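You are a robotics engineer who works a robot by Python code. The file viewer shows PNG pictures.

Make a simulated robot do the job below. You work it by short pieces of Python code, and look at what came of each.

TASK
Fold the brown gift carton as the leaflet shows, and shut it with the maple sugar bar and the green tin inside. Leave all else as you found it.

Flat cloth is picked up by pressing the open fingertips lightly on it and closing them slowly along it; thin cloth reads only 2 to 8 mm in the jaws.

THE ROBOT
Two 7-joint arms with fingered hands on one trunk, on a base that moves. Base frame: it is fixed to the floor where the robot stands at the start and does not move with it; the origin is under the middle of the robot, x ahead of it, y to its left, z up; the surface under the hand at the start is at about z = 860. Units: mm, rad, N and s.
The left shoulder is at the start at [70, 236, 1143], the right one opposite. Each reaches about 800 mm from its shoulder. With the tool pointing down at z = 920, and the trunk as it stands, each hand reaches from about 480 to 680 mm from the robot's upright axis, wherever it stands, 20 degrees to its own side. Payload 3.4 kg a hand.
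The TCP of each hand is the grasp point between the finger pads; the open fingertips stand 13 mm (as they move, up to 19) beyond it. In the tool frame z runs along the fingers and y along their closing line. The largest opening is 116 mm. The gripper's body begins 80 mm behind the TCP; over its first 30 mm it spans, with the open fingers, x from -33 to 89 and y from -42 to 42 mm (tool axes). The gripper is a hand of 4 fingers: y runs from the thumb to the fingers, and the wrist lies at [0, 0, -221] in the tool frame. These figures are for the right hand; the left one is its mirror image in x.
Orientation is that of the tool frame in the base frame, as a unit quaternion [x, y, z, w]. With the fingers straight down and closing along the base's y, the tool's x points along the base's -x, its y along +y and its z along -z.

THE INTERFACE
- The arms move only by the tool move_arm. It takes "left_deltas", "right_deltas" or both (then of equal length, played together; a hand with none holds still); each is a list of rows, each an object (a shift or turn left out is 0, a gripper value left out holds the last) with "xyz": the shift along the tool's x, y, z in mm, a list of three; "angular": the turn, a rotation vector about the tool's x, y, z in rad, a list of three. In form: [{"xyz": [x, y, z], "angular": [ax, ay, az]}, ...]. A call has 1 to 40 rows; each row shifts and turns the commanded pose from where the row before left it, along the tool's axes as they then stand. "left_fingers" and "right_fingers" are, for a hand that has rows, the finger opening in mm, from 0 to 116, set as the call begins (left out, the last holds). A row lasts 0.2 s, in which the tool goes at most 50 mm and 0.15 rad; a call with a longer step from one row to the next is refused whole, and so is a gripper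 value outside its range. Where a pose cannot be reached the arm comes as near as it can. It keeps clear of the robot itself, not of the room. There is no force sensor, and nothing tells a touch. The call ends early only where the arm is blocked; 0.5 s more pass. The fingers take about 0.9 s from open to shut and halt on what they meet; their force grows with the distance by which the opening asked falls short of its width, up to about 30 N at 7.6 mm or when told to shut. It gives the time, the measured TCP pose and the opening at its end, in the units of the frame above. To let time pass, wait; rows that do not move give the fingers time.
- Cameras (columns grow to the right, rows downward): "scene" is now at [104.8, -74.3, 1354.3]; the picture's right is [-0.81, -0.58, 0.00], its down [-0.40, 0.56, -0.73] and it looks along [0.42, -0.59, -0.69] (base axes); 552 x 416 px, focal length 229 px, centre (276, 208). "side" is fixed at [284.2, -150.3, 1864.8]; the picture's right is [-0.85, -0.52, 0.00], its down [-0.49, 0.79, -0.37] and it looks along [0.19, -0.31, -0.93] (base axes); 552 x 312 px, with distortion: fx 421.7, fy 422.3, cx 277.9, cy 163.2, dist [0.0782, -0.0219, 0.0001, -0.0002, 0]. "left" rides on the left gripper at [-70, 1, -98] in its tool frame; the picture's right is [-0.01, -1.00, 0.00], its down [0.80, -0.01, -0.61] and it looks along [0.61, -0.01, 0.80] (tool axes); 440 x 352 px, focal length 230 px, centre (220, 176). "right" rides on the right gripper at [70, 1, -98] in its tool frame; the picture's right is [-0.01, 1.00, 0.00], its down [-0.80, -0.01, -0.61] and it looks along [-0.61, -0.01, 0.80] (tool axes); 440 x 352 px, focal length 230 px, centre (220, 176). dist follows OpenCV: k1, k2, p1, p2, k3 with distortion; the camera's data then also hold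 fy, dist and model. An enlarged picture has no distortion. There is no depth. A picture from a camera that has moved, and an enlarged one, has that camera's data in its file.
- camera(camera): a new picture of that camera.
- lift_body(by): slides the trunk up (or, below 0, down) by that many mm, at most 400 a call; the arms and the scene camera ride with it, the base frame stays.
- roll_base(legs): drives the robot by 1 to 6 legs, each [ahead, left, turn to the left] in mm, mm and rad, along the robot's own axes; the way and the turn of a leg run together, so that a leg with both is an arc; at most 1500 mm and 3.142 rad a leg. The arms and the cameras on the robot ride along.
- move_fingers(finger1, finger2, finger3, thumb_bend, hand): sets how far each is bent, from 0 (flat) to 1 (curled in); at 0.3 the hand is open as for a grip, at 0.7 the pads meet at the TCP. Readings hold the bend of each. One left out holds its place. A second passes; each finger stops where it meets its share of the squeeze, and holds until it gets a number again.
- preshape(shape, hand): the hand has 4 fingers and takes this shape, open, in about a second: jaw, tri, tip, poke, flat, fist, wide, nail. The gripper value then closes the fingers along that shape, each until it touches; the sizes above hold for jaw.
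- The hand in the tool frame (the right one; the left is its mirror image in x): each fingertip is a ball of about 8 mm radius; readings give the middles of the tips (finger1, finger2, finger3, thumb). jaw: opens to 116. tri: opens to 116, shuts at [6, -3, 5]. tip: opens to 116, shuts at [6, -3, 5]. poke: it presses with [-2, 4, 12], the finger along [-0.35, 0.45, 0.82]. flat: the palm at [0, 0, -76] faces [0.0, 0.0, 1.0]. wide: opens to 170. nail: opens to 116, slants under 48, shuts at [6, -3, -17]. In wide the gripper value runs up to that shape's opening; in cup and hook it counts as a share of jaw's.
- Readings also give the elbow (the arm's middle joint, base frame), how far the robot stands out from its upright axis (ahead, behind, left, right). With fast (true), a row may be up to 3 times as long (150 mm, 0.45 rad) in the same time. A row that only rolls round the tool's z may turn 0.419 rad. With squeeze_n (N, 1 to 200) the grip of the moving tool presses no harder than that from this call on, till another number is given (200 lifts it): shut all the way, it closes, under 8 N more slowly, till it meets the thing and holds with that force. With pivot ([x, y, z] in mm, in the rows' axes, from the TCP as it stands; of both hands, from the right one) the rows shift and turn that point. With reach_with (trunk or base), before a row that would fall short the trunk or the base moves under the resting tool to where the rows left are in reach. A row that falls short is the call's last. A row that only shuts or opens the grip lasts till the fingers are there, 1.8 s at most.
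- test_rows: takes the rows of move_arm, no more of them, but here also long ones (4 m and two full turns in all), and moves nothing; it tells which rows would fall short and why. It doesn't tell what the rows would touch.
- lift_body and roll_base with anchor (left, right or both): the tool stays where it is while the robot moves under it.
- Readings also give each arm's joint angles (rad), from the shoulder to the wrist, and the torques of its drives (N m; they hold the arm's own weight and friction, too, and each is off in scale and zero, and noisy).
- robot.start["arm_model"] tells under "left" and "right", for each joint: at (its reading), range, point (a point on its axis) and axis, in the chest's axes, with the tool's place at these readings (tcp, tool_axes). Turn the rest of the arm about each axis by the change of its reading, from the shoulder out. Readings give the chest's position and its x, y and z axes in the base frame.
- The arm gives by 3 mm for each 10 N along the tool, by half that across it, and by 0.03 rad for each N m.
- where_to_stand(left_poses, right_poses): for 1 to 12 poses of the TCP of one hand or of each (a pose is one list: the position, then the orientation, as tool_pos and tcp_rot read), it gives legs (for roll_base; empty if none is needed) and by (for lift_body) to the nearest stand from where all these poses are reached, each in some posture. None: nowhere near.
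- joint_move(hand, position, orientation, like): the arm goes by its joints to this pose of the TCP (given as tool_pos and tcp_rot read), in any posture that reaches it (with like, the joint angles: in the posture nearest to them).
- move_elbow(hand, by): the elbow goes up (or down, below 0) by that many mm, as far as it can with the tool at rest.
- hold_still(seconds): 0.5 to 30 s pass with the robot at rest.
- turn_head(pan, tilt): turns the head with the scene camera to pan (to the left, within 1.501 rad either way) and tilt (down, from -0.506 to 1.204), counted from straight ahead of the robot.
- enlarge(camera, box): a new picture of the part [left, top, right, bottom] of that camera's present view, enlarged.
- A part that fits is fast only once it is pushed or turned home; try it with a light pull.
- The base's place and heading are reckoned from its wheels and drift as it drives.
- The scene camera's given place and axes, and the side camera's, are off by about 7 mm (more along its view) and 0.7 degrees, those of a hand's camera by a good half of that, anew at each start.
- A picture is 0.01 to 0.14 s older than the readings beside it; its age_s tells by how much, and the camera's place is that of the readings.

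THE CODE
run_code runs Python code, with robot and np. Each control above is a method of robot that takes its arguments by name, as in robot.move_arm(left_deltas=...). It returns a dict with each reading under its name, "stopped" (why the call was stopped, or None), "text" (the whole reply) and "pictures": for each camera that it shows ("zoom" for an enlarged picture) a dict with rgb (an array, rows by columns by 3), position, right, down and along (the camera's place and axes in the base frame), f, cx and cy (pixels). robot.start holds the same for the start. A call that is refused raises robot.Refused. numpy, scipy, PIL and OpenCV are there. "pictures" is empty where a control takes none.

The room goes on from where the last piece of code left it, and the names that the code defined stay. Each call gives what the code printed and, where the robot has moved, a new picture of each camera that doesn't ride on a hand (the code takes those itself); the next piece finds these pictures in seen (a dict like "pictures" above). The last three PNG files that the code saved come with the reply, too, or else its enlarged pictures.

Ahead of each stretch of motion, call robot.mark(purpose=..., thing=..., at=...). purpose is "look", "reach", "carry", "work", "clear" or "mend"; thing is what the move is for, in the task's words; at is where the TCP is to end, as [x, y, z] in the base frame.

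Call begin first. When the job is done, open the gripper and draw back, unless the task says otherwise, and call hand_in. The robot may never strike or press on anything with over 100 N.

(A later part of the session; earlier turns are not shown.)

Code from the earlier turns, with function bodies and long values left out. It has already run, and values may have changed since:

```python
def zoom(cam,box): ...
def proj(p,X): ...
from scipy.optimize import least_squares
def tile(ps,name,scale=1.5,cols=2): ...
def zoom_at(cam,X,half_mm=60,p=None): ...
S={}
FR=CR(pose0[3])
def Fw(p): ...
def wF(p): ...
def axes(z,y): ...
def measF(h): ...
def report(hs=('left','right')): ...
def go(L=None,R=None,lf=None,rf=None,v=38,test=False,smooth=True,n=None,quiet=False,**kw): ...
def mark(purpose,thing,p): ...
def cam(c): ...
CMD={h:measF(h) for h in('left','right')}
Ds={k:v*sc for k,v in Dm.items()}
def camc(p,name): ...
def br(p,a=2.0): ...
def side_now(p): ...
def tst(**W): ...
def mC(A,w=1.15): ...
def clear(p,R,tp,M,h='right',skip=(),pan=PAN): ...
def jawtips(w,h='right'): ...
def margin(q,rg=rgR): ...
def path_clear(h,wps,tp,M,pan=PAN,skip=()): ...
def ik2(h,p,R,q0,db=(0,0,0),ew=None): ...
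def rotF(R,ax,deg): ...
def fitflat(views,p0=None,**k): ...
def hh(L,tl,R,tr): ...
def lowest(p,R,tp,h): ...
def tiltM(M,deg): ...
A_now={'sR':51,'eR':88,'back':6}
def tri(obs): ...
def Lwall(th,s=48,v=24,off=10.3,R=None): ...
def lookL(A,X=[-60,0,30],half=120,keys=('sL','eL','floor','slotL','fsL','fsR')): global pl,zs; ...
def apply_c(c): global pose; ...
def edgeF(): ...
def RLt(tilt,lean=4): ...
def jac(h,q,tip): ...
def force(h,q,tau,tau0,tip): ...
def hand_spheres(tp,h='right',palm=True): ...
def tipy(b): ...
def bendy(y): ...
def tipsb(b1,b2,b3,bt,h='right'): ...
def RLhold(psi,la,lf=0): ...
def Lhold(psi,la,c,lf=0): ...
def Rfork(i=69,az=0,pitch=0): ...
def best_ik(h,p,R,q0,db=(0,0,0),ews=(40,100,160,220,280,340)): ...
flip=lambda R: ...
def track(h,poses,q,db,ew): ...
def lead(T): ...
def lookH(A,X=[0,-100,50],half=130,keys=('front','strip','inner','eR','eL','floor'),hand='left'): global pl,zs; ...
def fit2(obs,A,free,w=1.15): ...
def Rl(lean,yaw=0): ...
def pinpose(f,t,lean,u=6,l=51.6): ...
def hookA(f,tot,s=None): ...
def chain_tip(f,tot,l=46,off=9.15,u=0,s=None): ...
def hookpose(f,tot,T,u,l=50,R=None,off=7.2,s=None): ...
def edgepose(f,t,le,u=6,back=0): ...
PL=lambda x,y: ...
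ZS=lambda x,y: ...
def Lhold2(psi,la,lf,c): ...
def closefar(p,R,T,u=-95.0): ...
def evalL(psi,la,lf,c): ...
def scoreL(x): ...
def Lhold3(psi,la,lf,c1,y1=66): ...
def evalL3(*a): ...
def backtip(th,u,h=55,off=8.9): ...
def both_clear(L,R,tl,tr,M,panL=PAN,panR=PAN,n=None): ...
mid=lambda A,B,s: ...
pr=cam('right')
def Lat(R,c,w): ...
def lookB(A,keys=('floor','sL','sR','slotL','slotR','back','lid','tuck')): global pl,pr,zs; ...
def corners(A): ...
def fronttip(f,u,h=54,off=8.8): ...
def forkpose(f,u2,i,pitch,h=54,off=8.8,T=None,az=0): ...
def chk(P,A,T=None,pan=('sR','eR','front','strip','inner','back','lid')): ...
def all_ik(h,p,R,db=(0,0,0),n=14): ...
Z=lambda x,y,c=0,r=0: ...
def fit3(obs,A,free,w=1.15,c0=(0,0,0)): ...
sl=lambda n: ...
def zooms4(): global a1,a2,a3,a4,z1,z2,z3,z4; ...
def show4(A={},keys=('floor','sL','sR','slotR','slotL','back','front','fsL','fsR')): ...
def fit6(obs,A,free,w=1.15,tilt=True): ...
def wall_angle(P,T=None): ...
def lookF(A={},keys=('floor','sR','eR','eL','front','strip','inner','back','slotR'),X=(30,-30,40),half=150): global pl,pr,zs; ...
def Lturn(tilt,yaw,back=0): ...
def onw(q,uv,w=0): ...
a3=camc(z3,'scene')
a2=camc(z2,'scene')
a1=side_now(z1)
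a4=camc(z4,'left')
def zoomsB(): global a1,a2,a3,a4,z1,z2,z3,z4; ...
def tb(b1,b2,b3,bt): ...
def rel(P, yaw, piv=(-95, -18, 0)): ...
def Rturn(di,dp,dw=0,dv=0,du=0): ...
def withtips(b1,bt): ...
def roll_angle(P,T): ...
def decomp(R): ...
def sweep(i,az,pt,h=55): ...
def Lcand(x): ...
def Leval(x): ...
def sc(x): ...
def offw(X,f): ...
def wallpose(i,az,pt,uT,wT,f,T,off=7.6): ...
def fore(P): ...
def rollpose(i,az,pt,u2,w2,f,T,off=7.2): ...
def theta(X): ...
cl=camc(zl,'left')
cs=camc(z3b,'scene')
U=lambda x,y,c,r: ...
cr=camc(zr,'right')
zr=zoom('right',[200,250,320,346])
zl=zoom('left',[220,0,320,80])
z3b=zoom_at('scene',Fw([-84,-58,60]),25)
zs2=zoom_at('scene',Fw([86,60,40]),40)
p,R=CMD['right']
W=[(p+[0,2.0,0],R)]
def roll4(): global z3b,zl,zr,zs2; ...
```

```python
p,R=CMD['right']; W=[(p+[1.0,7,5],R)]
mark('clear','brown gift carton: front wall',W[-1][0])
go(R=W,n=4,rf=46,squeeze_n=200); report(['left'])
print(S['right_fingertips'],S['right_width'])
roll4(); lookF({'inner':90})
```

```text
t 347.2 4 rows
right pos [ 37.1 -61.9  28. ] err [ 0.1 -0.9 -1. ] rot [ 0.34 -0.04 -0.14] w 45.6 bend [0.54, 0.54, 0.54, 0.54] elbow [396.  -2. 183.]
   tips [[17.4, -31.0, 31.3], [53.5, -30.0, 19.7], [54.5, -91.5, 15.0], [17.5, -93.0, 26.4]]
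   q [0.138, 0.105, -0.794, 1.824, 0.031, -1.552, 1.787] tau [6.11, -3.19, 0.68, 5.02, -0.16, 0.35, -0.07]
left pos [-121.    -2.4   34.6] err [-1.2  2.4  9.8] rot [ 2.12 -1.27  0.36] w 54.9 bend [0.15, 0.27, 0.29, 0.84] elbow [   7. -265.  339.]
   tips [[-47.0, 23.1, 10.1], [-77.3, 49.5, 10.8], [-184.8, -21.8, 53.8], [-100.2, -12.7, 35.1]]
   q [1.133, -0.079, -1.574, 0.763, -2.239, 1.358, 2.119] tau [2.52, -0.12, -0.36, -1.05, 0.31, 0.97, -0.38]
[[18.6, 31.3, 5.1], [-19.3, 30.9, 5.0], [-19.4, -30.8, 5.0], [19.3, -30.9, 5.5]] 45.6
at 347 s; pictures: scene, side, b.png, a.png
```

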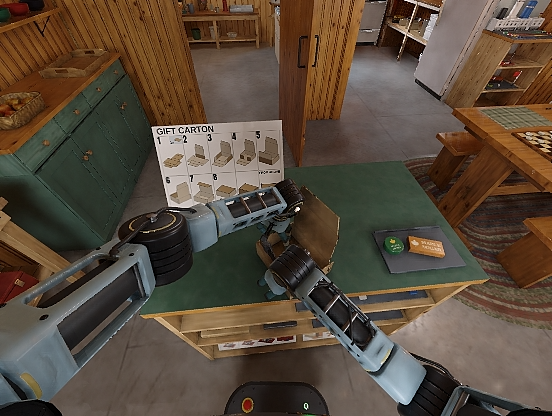

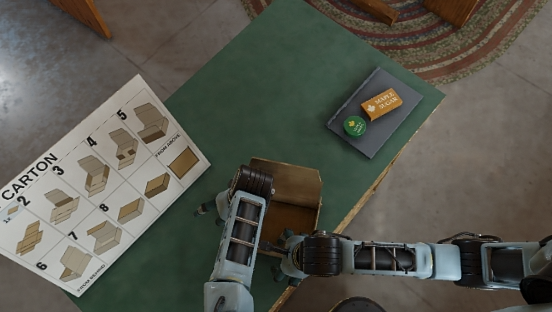

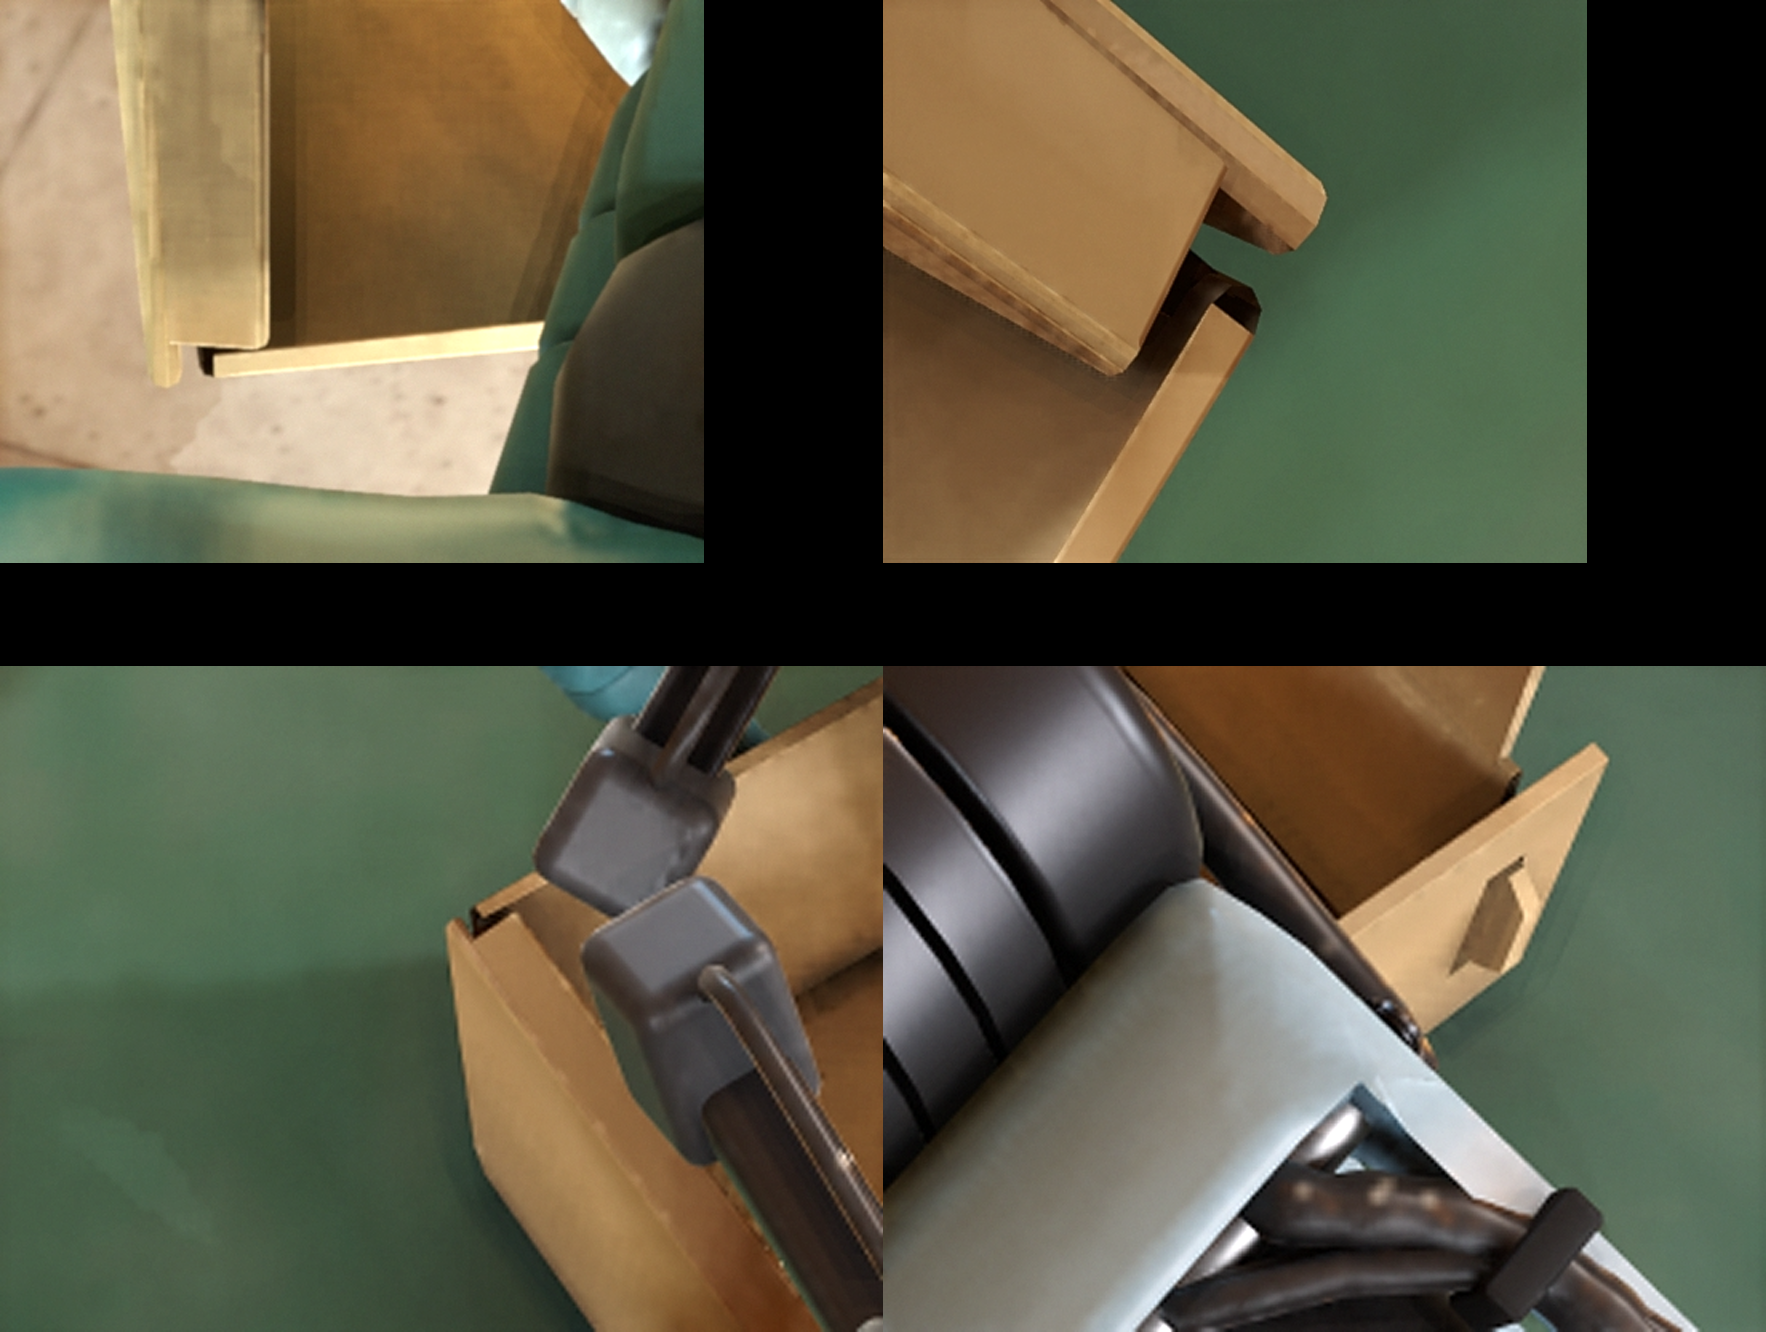

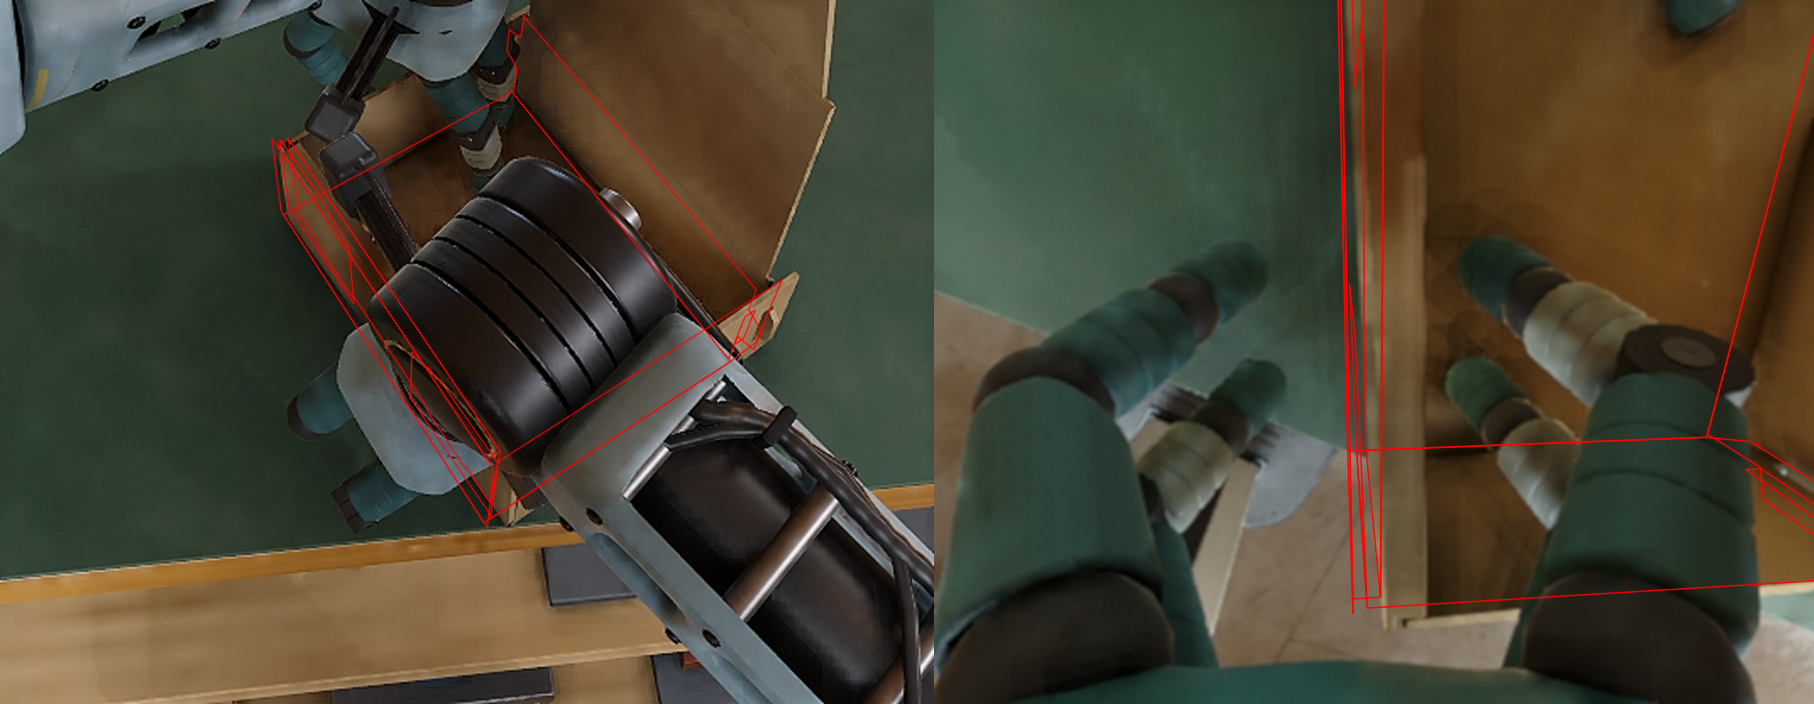

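```python
zt=zoom('scene',[365,205,485,295]); zu=zoom('side',[310,55,450,170])
ct=camc(zt,'scene'); cu=side_now(zu)
print(zt['rgb'].shape,zu['rgb'].shape)
tile([br(zt,1.3),br(zu,1.6)],'b.png',1.6)
print(S['t'],{k:S[k] for k in S if 'base' in k or 'chest' in k or 'head' in k or 'stand' in k})
```

```text
(416, 552, 3) (315, 552, 3)
347.2 {'robot x, y, heading': [-32.4, -185.3, -0.276], 'stands out': [620.0, 263.0, 293.0, 311.0], 'chest position': [-28.8, -184.9, 1312.8], 'chest axes': [[0.9615, -0.2747, 0.0], [0.2747, 0.9615, 0.0], [0.0, 0.0, 1.0]], 'head pan, tilt': [0.002, 0.852]}
at 347 s; pictures: b.png
```

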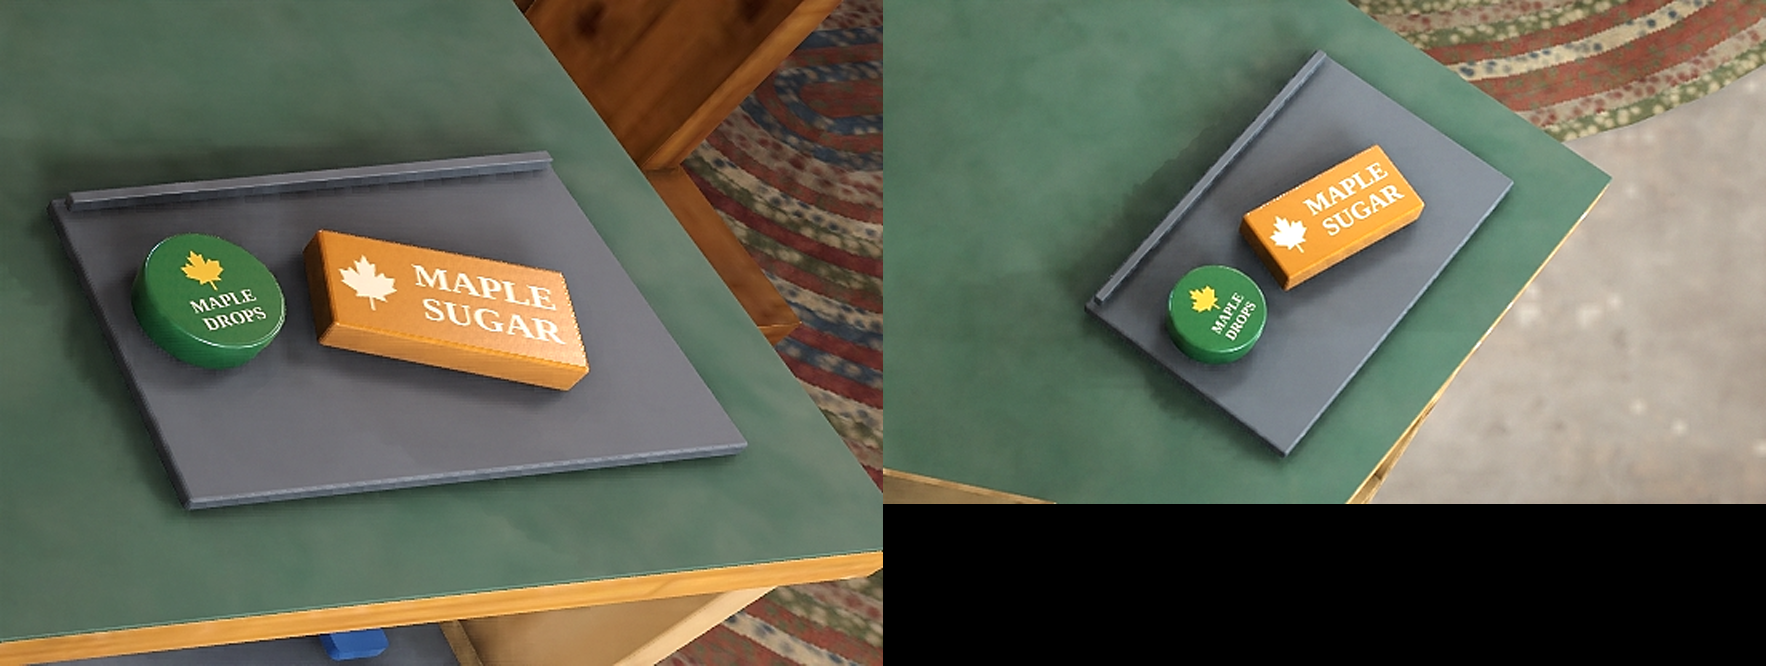

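```python
pts={'barA':((321,230),(1242,217)),'barB':((560,274),(1378,145)),'barC':((589,368),(1425,205)),'barD':((335,322),(1289,279)),
 'barDb':((320,344),(1286,290)),'barCb':((569,390),(1418,216)),'tinleaf':((202,267),(1205,298)),'tray1':((188,499),(1287,450)),'tray2':((747,442),(1513,182)),'tray0':((51,201),(1087,302)),'rail1':((548,153),(1322,52))}
XX={}
for n,(a,b) in pts.items():
    X=tri([(ct,U(*a,0,0)),(cu,U(*b,1,0))]); XX[n]=X; print(n,X.round(1),(proj(ct,Fw(X))-U(*a,0,0)).round(1),(proj(cu,Fw(X))-U(*b,1,0)).round(1))
print(np.linalg.norm(XX['barA']-XX['barB']),np.linalg.norm(XX['barA']-XX['barD']))
print('robot',wF([-32.4,-185.3,0]), 'heading F',np.degrees(np.arctan2(*(FR.T@[np.cos(-.276),np.sin(-.276),0])[[1,0]])),edgeF())
zoomsB(); show4(keys=())
```

```text
barA [136.3 378.   25.1] [-3.1 -0.1] [ 1.7 -1.1]
barB [207.6 447.1  25.8] [-1.  -0.1] [ 0.5 -0.3]
barC [241.3 409.9  30. ] [-1.6 -0.2] [ 0.8 -0.5]
barD [170.4 341.6  27.3] [-2.1 -0.1] [ 1.1 -0.8]
barDb [171.6 343.8   8.6] [-1.2 -0.1] [ 0.6 -0.5]
barCb [242.3 415.2   7.8] [-1.4 -0.2] [ 0.7 -0.4]
tinleaf [123.2 314.2  30.6] [-0.7 -0. ] [ 0.3 -0.3]
tray1 [189.5 240.3   6. ] [0.9 0. ] [-0.5  0.2]
tray2 [295.7 451.9  10.8] [-1.9 -0.4] [ 0.9 -0.5]
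tray0 [ 55.4 308.    3. ] [ 0.1 -0.1] [-0.1 -0. ]
rail1 [164.3 511.4  18.5] [-1.9 -0.1] [ 1.  -0.6]
99.31759099452377 49.972284177669394
robot [ 375.501 -278.888 -859.577] heading F 147.42235376981517 (np.float64(121.03178232692056), np.float64(0.4934494724256456))
at 347 s; pictures: b.png
```

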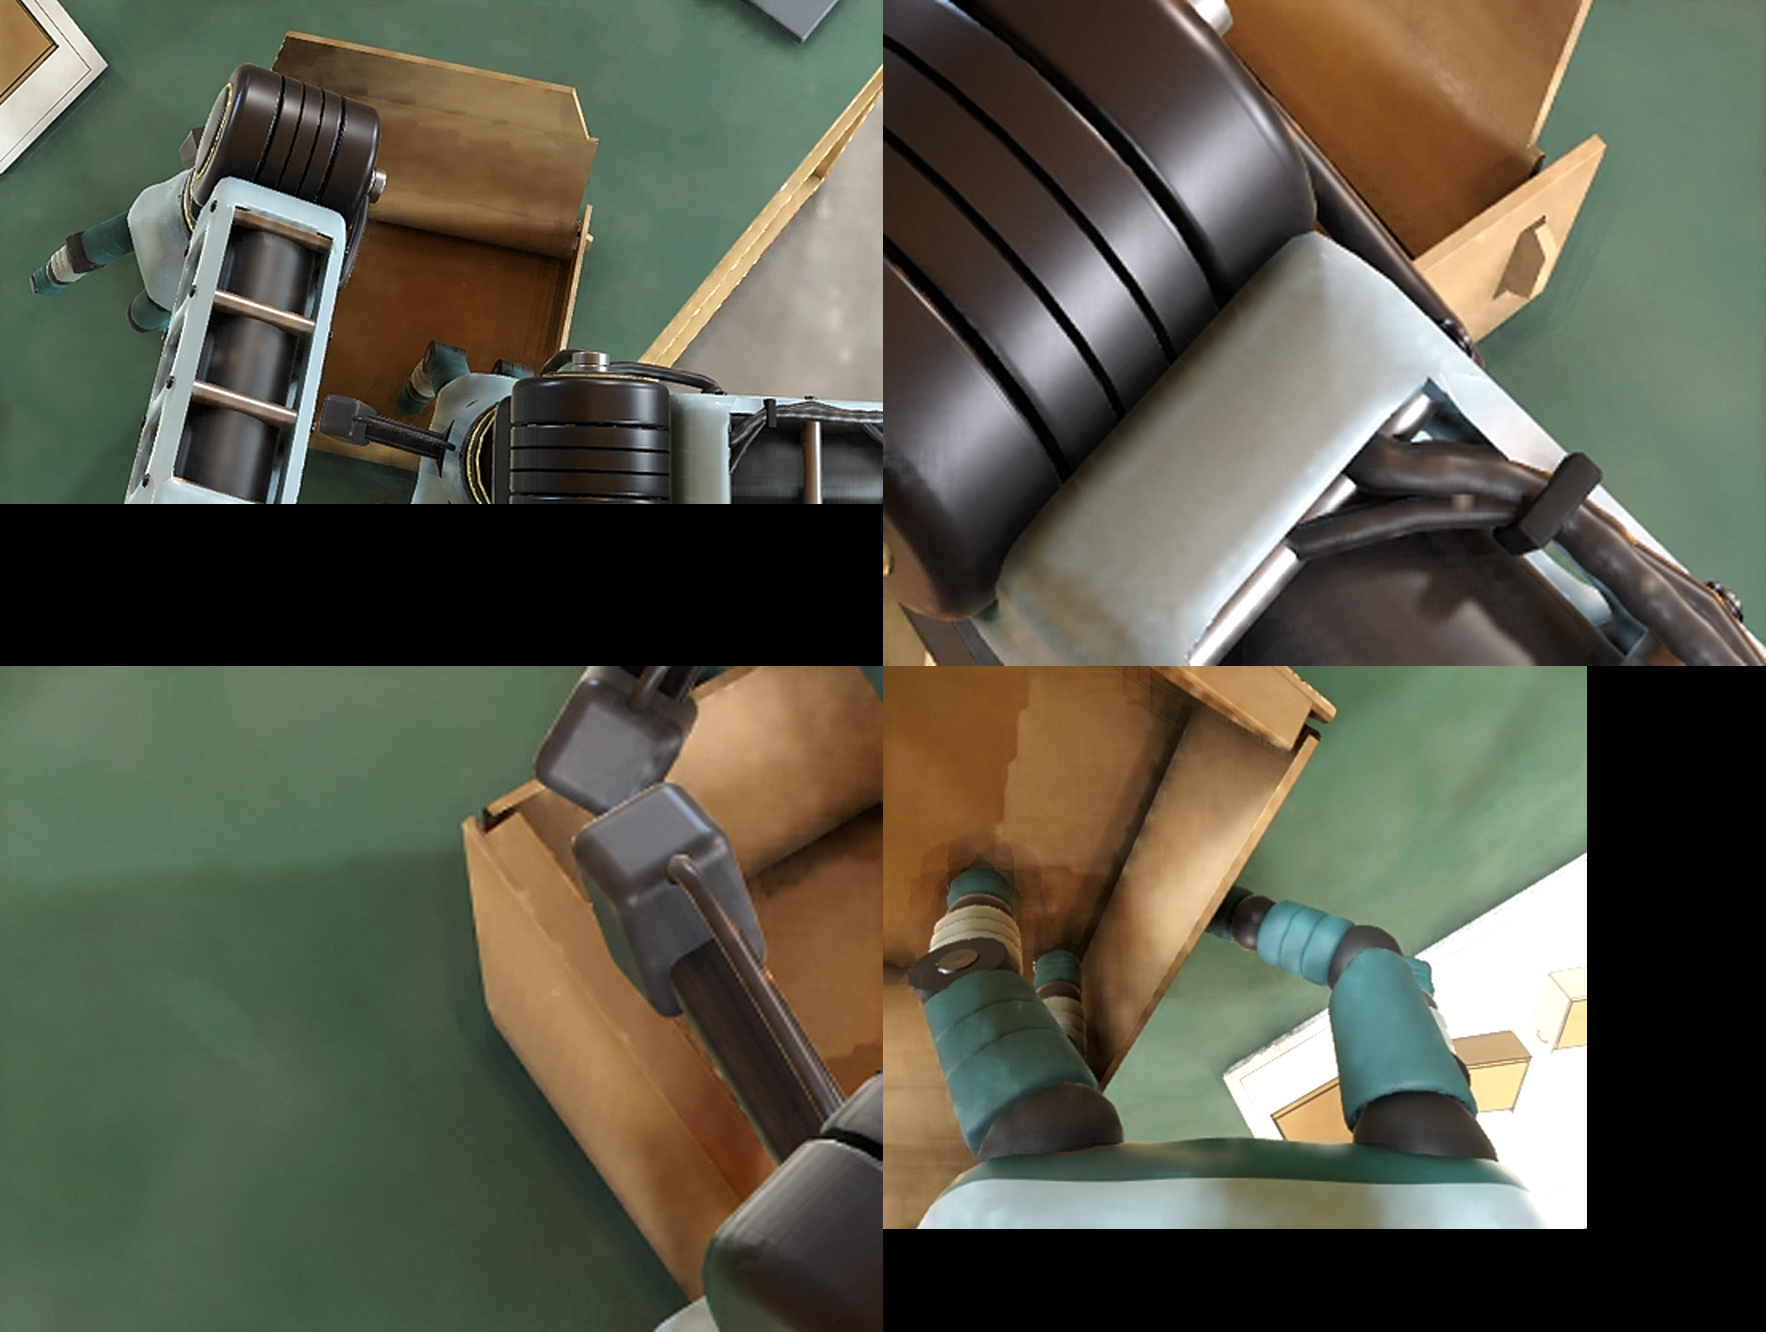

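```python
Ds['Ls']=7.2
obs=[(a2,('sR',2),Z(1601,140,1,0)),
 (a3,('front',1),Z(468,821,0,1)),(a3,('sL',1),Z(488,811,0,1)),
 (a1,('sR',2),Z(588,207,0,0)),(a1,('lid',2),Z(596,140,0,0)),(a1,('tuck',2),Z(572,89,0,0)),(a1,('tuck',1),Z(288,34,0,0)),
 (a4,('sL',1),Z(1314,740,1,1)),(a4,('front',1),Z(1330,715,1,1)),(a4,('inner',0),Z(1294,746,1,1)),
 (camc(pr,'right'),('front',2),PL(1388,628)),(camc(pr,'right'),('sR',1),PL(1404,622)),(camc(pr,'right'),('inner',11),PL(1424,613))]
x,MM=fit6(obs,{**A_now,'inner':90},['front','strip','back','sL','sR'],tilt=False)
x2,MM=fit6(obs,{**A_now,'inner':90},['front','strip','back','sL','sR'],tilt=True)
# tin top circle
for w in (29,31):
  for q,ps_,c in[(ct,[(146,275),(185,235),(240,245),(285,300),(255,342),(205,340),(165,318)],0),(cu,[(1169,305),(1190,271),(1222,265),(1255,285),(1267,312),(1250,344),(1215,351),(1183,336)],1)]:
    Pp=np.array([onw(q,U(*a,c,0),w)[:2] for a in ps_]); s=least_squares(lambda z:np.linalg.norm(Pp-z[:2],axis=1)-z[2],[130,313,26]); print(w,s.x.round(1),s.fun.round(1))
```

```text
{'front': 89.6, 'strip': 75.0, 'back': 88.2, 'sL': 88.7, 'sR': 86.9} [ 0.7  4.6 -2.5  0.   0.   0. ] res [-0.6 -1.8 -1.6 -1.  -1.4 -0.3  1.4 -2.3  1.  -0.1  1.3  0.4  0.1 -0.  -0.2 -1.1  0.1  0.3 -0.3  0.3  0.3 -1.2  0.2  0.7 -0.9  0.1]
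{'front': 89.2, 'strip': 75.7, 'back': 89.3, 'sL': 88.3, 'sR': 87.6} [ 1.4  2.5 -2.4 -2.2 -0.4 -2.6] res [-1.9  0.2 -1.5 -0.6 -1.1 -0.4  0.3 -1.2  0.1  0.2  0.2 -0.  -0.1 -0.1 -0.6 -0.4 -0.4  0.2 -0.8  0.1  0.2 -0.6  0.6  0.5 -0.9  0.4]
29 [133.1 311.5  28.5] [-0.4 -0.8  0.6  0.4 -0.9 -0.2  1.3]
29 [131.6 310.1  28.7] [ 0.2  0.1  0.3 -0.9  0.4  0.6 -0.4 -0.3]
31 [133.5 309.9  28.4] [-0.4 -0.8  0.6  0.4 -0.9 -0.2  1.3]
31 [131.4 309.   28.7] [ 0.2  0.1  0.3 -0.9  0.4  0.6 -0.4 -0.3]
at 347 s; pictures: none, as the robot has not moved
```

```python
BARW=Fw(np.mean([XX[k] for k in('barA','barB','barC','barD')],0)); BARD=FR@np.r_[((XX['barB']-XX['barA'])+(XX['barC']-XX['barD']))[:2],0]; BARD/=np.linalg.norm(BARD)
TINW=Fw([132.3,310,30])
apply_c((0.7,4.6,-2.5)); A_now.update(front=89,strip=78,inner=103,sL=88.5,sR=87,back=88.2)
print(wF(BARW).round(1),(FR.T@BARD).round(3),wF(TINW).round(1),edgeF())
LL=measF('left'); tL=np.array(S['left_fingertips']); RR=measF('right'); print(RR[0].round(1),decomp(RR[1]))
PW=['sL','sR','strip','inner','back','lid','tuck']
def Rdown(az,lean=0,side=0): return rotF(rotF(rotF(axes([0,0,-1],[0,1,0]),[0,0,1],az),[1,0,0],lean),[0,1,0],side)
def cl_(P,w,h='right',A={}): return {k:v for k,v in clear(*P,np.array(jawtips(w,h)),mC({**A_now,**A}),h,pan=PW).items() if v[0]<25}
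for u in(15,20,25): print('bar',u,cl_((np.array([u,10,18.]),Rdown(90)),60))
for az in(0,20,45,70,90):
  for u,v in((-42,4),(-36,4)): print('tin',az,u,cl_((np.array([u,v,20.]),Rdown(az)),54))
for p,i,pt in[((115,25,100),78,-5),((110,15,100),75,-12),((120,25,95),75,-15)]:
    P=(np.array(p,float),Rfork(i,0,pt)); print(p,cl_(P,66),(P[0]+P[1]@[70,1,-98]).round(0),(P[1]@[-.61,0,.8]).round(2))
```

```text
[205.  381.   27.1] [0.749 0.663 0.   ] [144.8 299.4  30. ] (np.float64(125.42057029213716), np.float64(0.548936971023157))
[ 33.5 -68.   28. ] [72.1 -1.6  4.3]
bar 15 {'sR': (10.3, '3d1.0'), 'lid': (10.4, 'block'), 'tuck': (17.2, 'wrist')}
bar 20 {'sR': (5.3, '3d1.0'), 'lid': (10.4, 'block'), 'tuck': (17.2, 'wrist')}
bar 25 {'sR': (0.3, '3d1.0'), 'lid': (10.4, 'block'), 'tuck': (17.2, 'wrist')}
tin 0 -42 {'sL': (15.8, '1p0.2'), 'strip': (5.8, 'Tp0.2'), 'inner': (2.3, 'Td1.0'), 'back': (1.9, '1d1.0'), 'lid': (4.6, '1d1.0'), 'tuck': (23.2, 'wrist')}
tin 0 -36 {'sL': (21.8, 'Tp0.2'), 'strip': (5.8, 'Tp0.2'), 'inner': (2.3, 'Td1.0'), 'back': (1.9, '1d1.0'), 'lid': (4.6, '1d1.0'), 'tuck': (23.2, 'wrist')}
tin 20 -42 {'sL': (-0.2, '1d1.0'), 'strip': (2.3, 'Tp0.2'), 'inner': (-1.1, 'Td1.0'), 'back': (-1.4, '2d1.0'), 'lid': (1.9, '2p0.2'), 'tuck': (23.2, 'wrist')}
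tin 20 -36 {'sL': (5.8, '1d1.0'), 'strip': (2.3, 'Tp0.2'), 'inner': (-1.1, 'Td1.0'), 'back': (-1.4, '2d1.0'), 'lid': (1.9, '2p0.2'), 'tuck': (23.2, 'wrist')}
tin 45 -42 {'sL': (-9.7, '1d0.6'), 'strip': (6.5, 'Tp0.2'), 'inner': (4.2, 'Td1.0'), 'back': (3.9, '2d1.0'), 'lid': (6.1, '2p0.2'), 'tuck': (23.2, 'wrist')}
tin 45 -36 {'sL': (-9.0, '1d1.0'), 'strip': (6.5, 'Tp0.2'), 'inner': (4.2, 'Td1.0'), 'back': (3.9, '2d1.0'), 'lid': (6.1, '2p0.2'), 'tuck': (23.2, 'wrist')}
tin 70 -42 {'sL': (-8.6, '1d0.3'), 'strip': (19.6, 'Tp0.2'), 'inner': (19.0, 'Td1.0'), 'back': (18.6, '2d1.0'), 'lid': (18.8, 'block'), 'tuck': (23.2, 'wrist')}
tin 70 -36 {'sL': (-11.1, '1p0.2'), 'strip': (19.6, 'Tp0.2'), 'inner': (19.0, 'Td1.0'), 'back': (18.6, '2d1.0'), 'lid': (18.8, 'block'), 'tuck': (23.2, 'wrist')}
tin 90 -42 {'sL': (-9.4, '1d0.6'), 'lid': (16.5, 'block'), 'tuck': (23.2, 'wrist')}
tin 90 -36 {'sL': (-9.4, '2d1.0'), 'lid': (16.5, 'block'), 'tuck': (23.2, 'wrist')}
(115, 25, 100) {'sR': (21.3, '1d0.0'), 'back': (23.1, '1d0.0'), 'lid': (4.2, '1d0.0'), 'tuck': (20.7, 'cam')} [ 67.  36. 210.] [ 0.43 -0.08 -0.91]
(110, 15, 100) {'sR': (16.8, '1d0.0'), 'back': (21.1, '1d0.0'), 'lid': (4.2, '1d0.4'), 'tuck': (14.8, 'cam')} [ 68.  39. 210.] [ 0.38 -0.19 -0.91]
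(120, 25, 95) {'sR': (12.6, '1d0.0'), 'back': (16.0, '1d0.0'), 'lid': (9.2, '1d0.0'), 'tuck': (-1.9, 'cam')} [ 78.  55. 204.] [ 0.38 -0.24 -0.9 ]
at 347 s; pictures: none, as the robot has not moved
```

```python
W=[(np.array([42,-66,68.]),Rfork(70,-1,3)),(np.array([75,-55,100.]),Rfork(66,0,2)),(np.array([120,-10,106.]),Rfork(63,1,0)),(np.array([136,42,104.]),Rfork(62,3,0))]
pc=path_clear('right',W,np.array(jawtips(46)),mC(A_now),pan=PW); print(pc)
print(tst(R=W), (W[-1][0]+W[-1][1]@[70,1,-98]).round(0))
if min(c[1] for c in pc)>3:
    mark('reach','maple sugar bar',wF(BARW)+[0,0,-9])
    go(R=W,v=30)
    pr=cam('right'); cr=camc(pr,'right'); print(proj(cr,Fw([50,-58,2])))
    zf=zoom_at('right',Fw([50,-58,12]),32,p=cr); zoomsB()
    tile([br(pr,1.6),br(zf,2.6)],'a.png',2); show4(keys=())
```

```text
[('sR', 15.1, '2p0.2'), ('strip', 16.7, '1d0.0'), ('sR', 11.2, '2d0.0'), ('sR', 18.8, '2d0.0'), ('strip', 34.6, 'Td0.0'), ('lid', 30.9, '1d0.3'), ('lid', 23.5, '1d0.0'), ('lid', 23.6, '1d0.0')]
every row is in reach [120.  42. 223.]
t 349.6 10 rows
right pos [135.5  43.2 103.8] err [-0.5  1.2 -0.2] rot [ 0.19  0.27 -0.21] w 45.7 bend [0.54, 0.54, 0.54, 0.54] elbow [532.  39. 217.]
   tips [[115.2, 73.5, 108.3], [148.6, 74.8, 90.4], [151.1, 13.0, 91.7], [117.4, 11.4, 108.0]]
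   q [-0.19, 0.56, -0.298, 2.356, 0.504, -1.44, 1.538] tau [3.4, 3.18, 2.44, 4.47, -0.07, 0.52, -0.08]
[110.834  58.026]
at 350 s; pictures: scene, side, a.png, b.png
```

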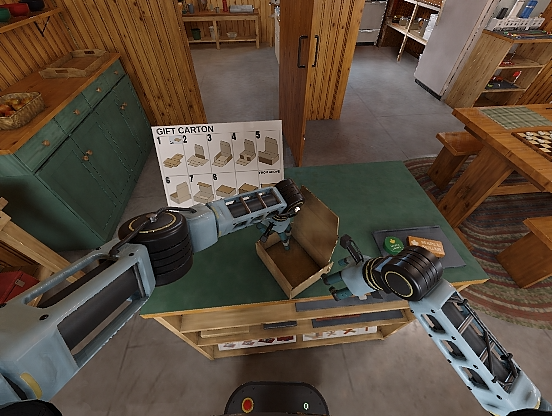

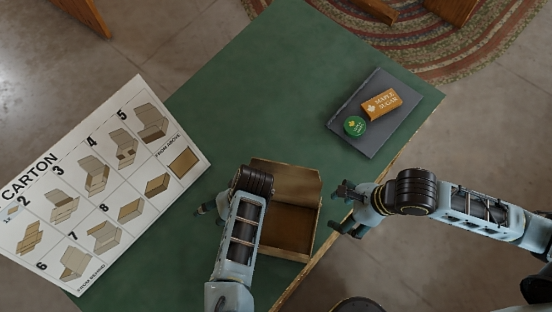

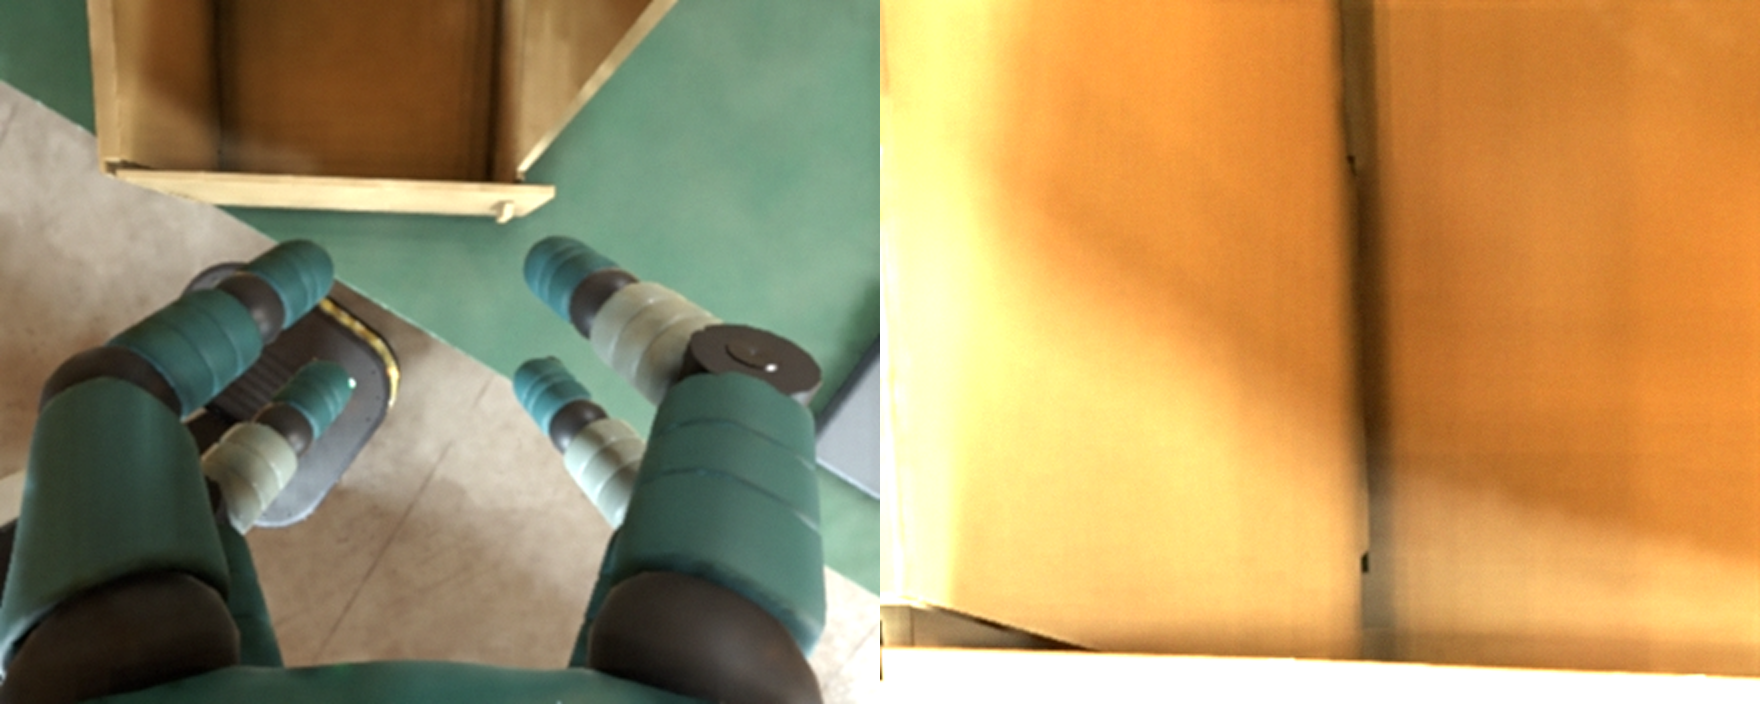

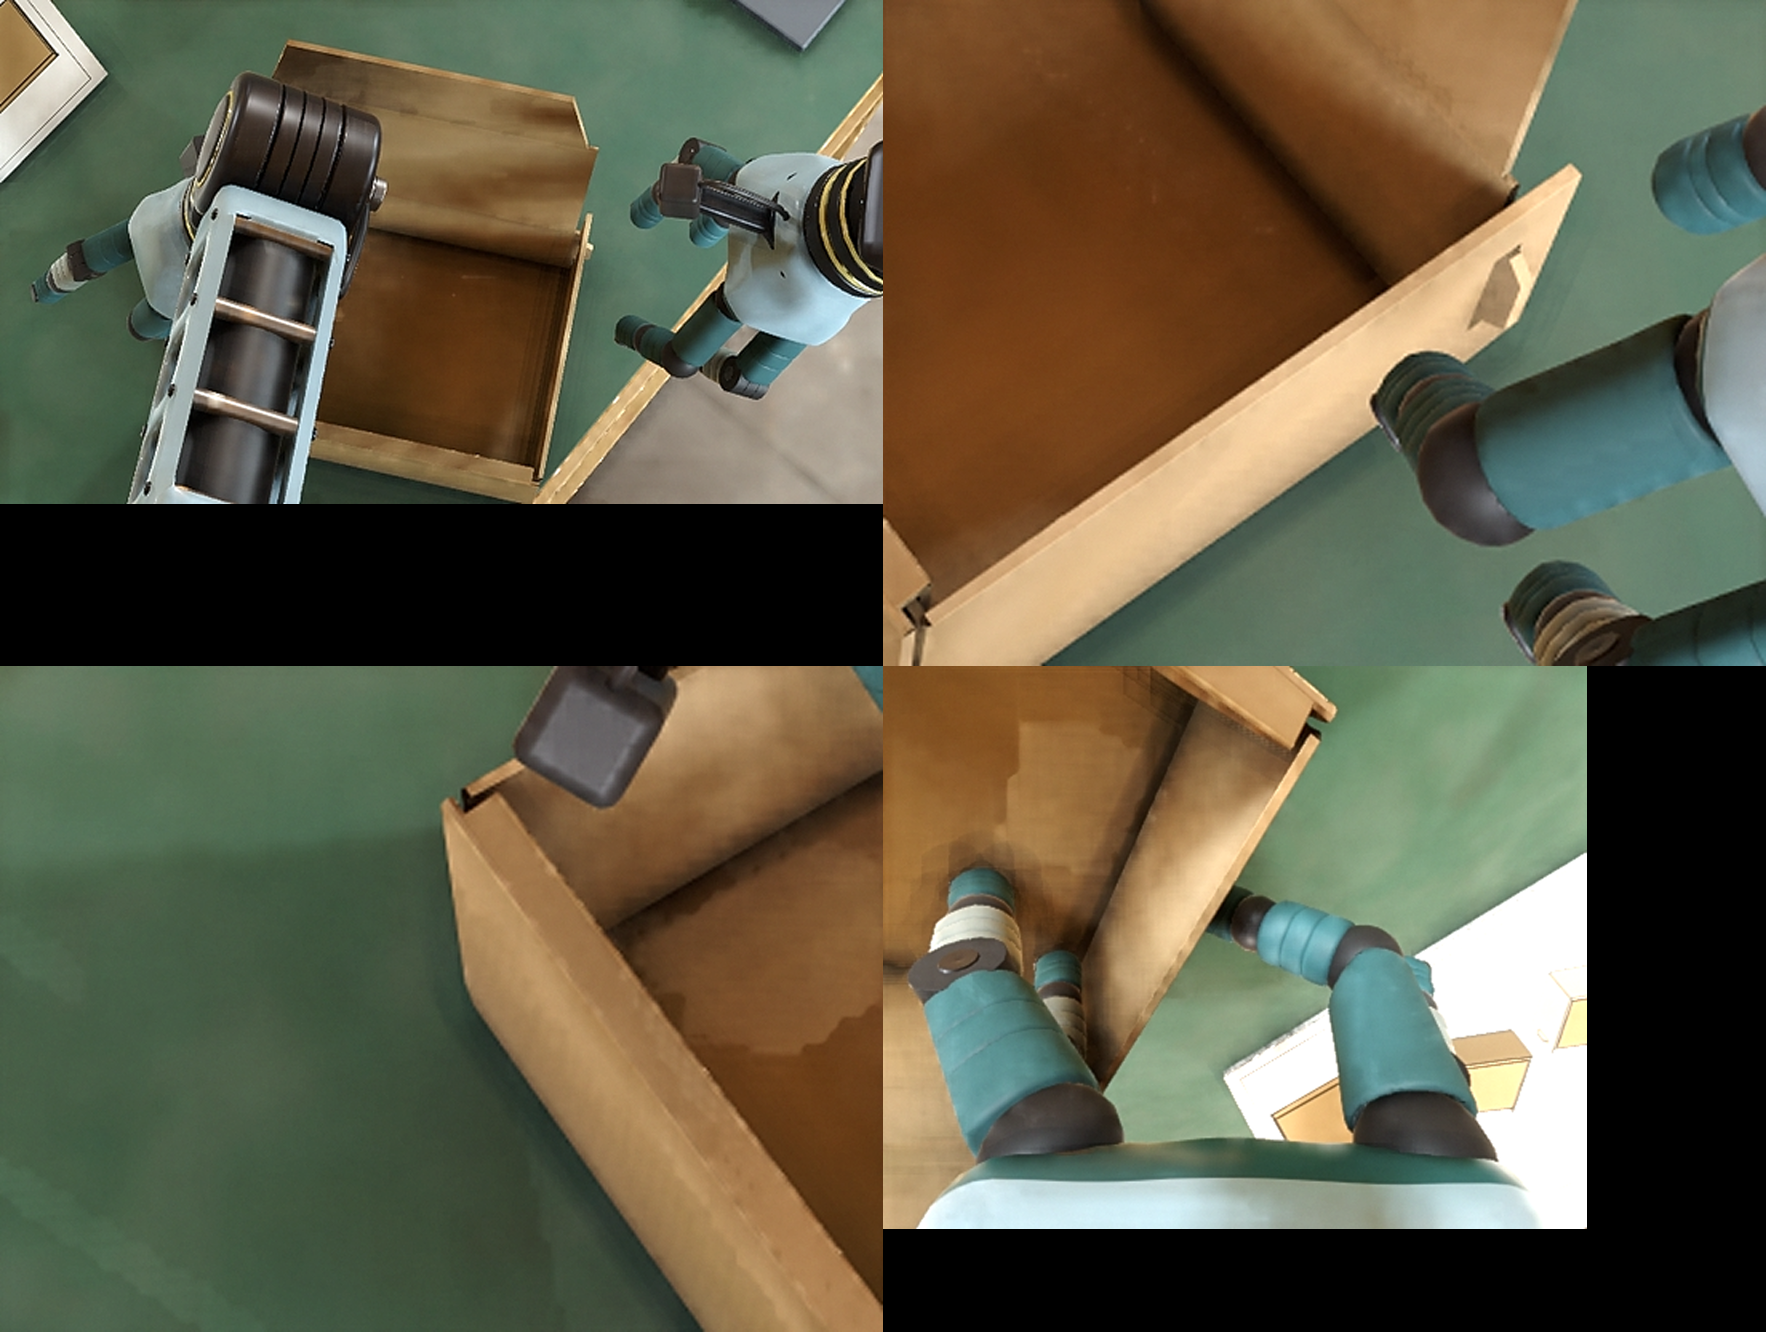

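```python
za=zoom('right',[98,25,123,45]); zb=zoom('right',[98,62,123,82]); zc=zoom('right',[95,0,135,32]); zd=zoom('right',[40,60,80,92])
def st(p):
    a=p['rgb'].astype(float); lo,hi=np.percentile(a,0.1),np.percentile(a,99.5); return np.clip((a-lo)/(hi-lo)*255,0,255).astype(np.uint8)
tile([st(za),st(zb),st(zc),st(zd)],'a.png',1.8)
cf=camc(zf,'right')
for xy in[(1352,165),(1365,562)]: print(onw(cf,np.array([(xy[0]-880)/2,xy[1]/2]),2.3).round(1))
```

```text
[ 29.9 -59.1   2.3]
[ 65.4 -59.4   2.3]
at 350 s; pictures: a.png
```

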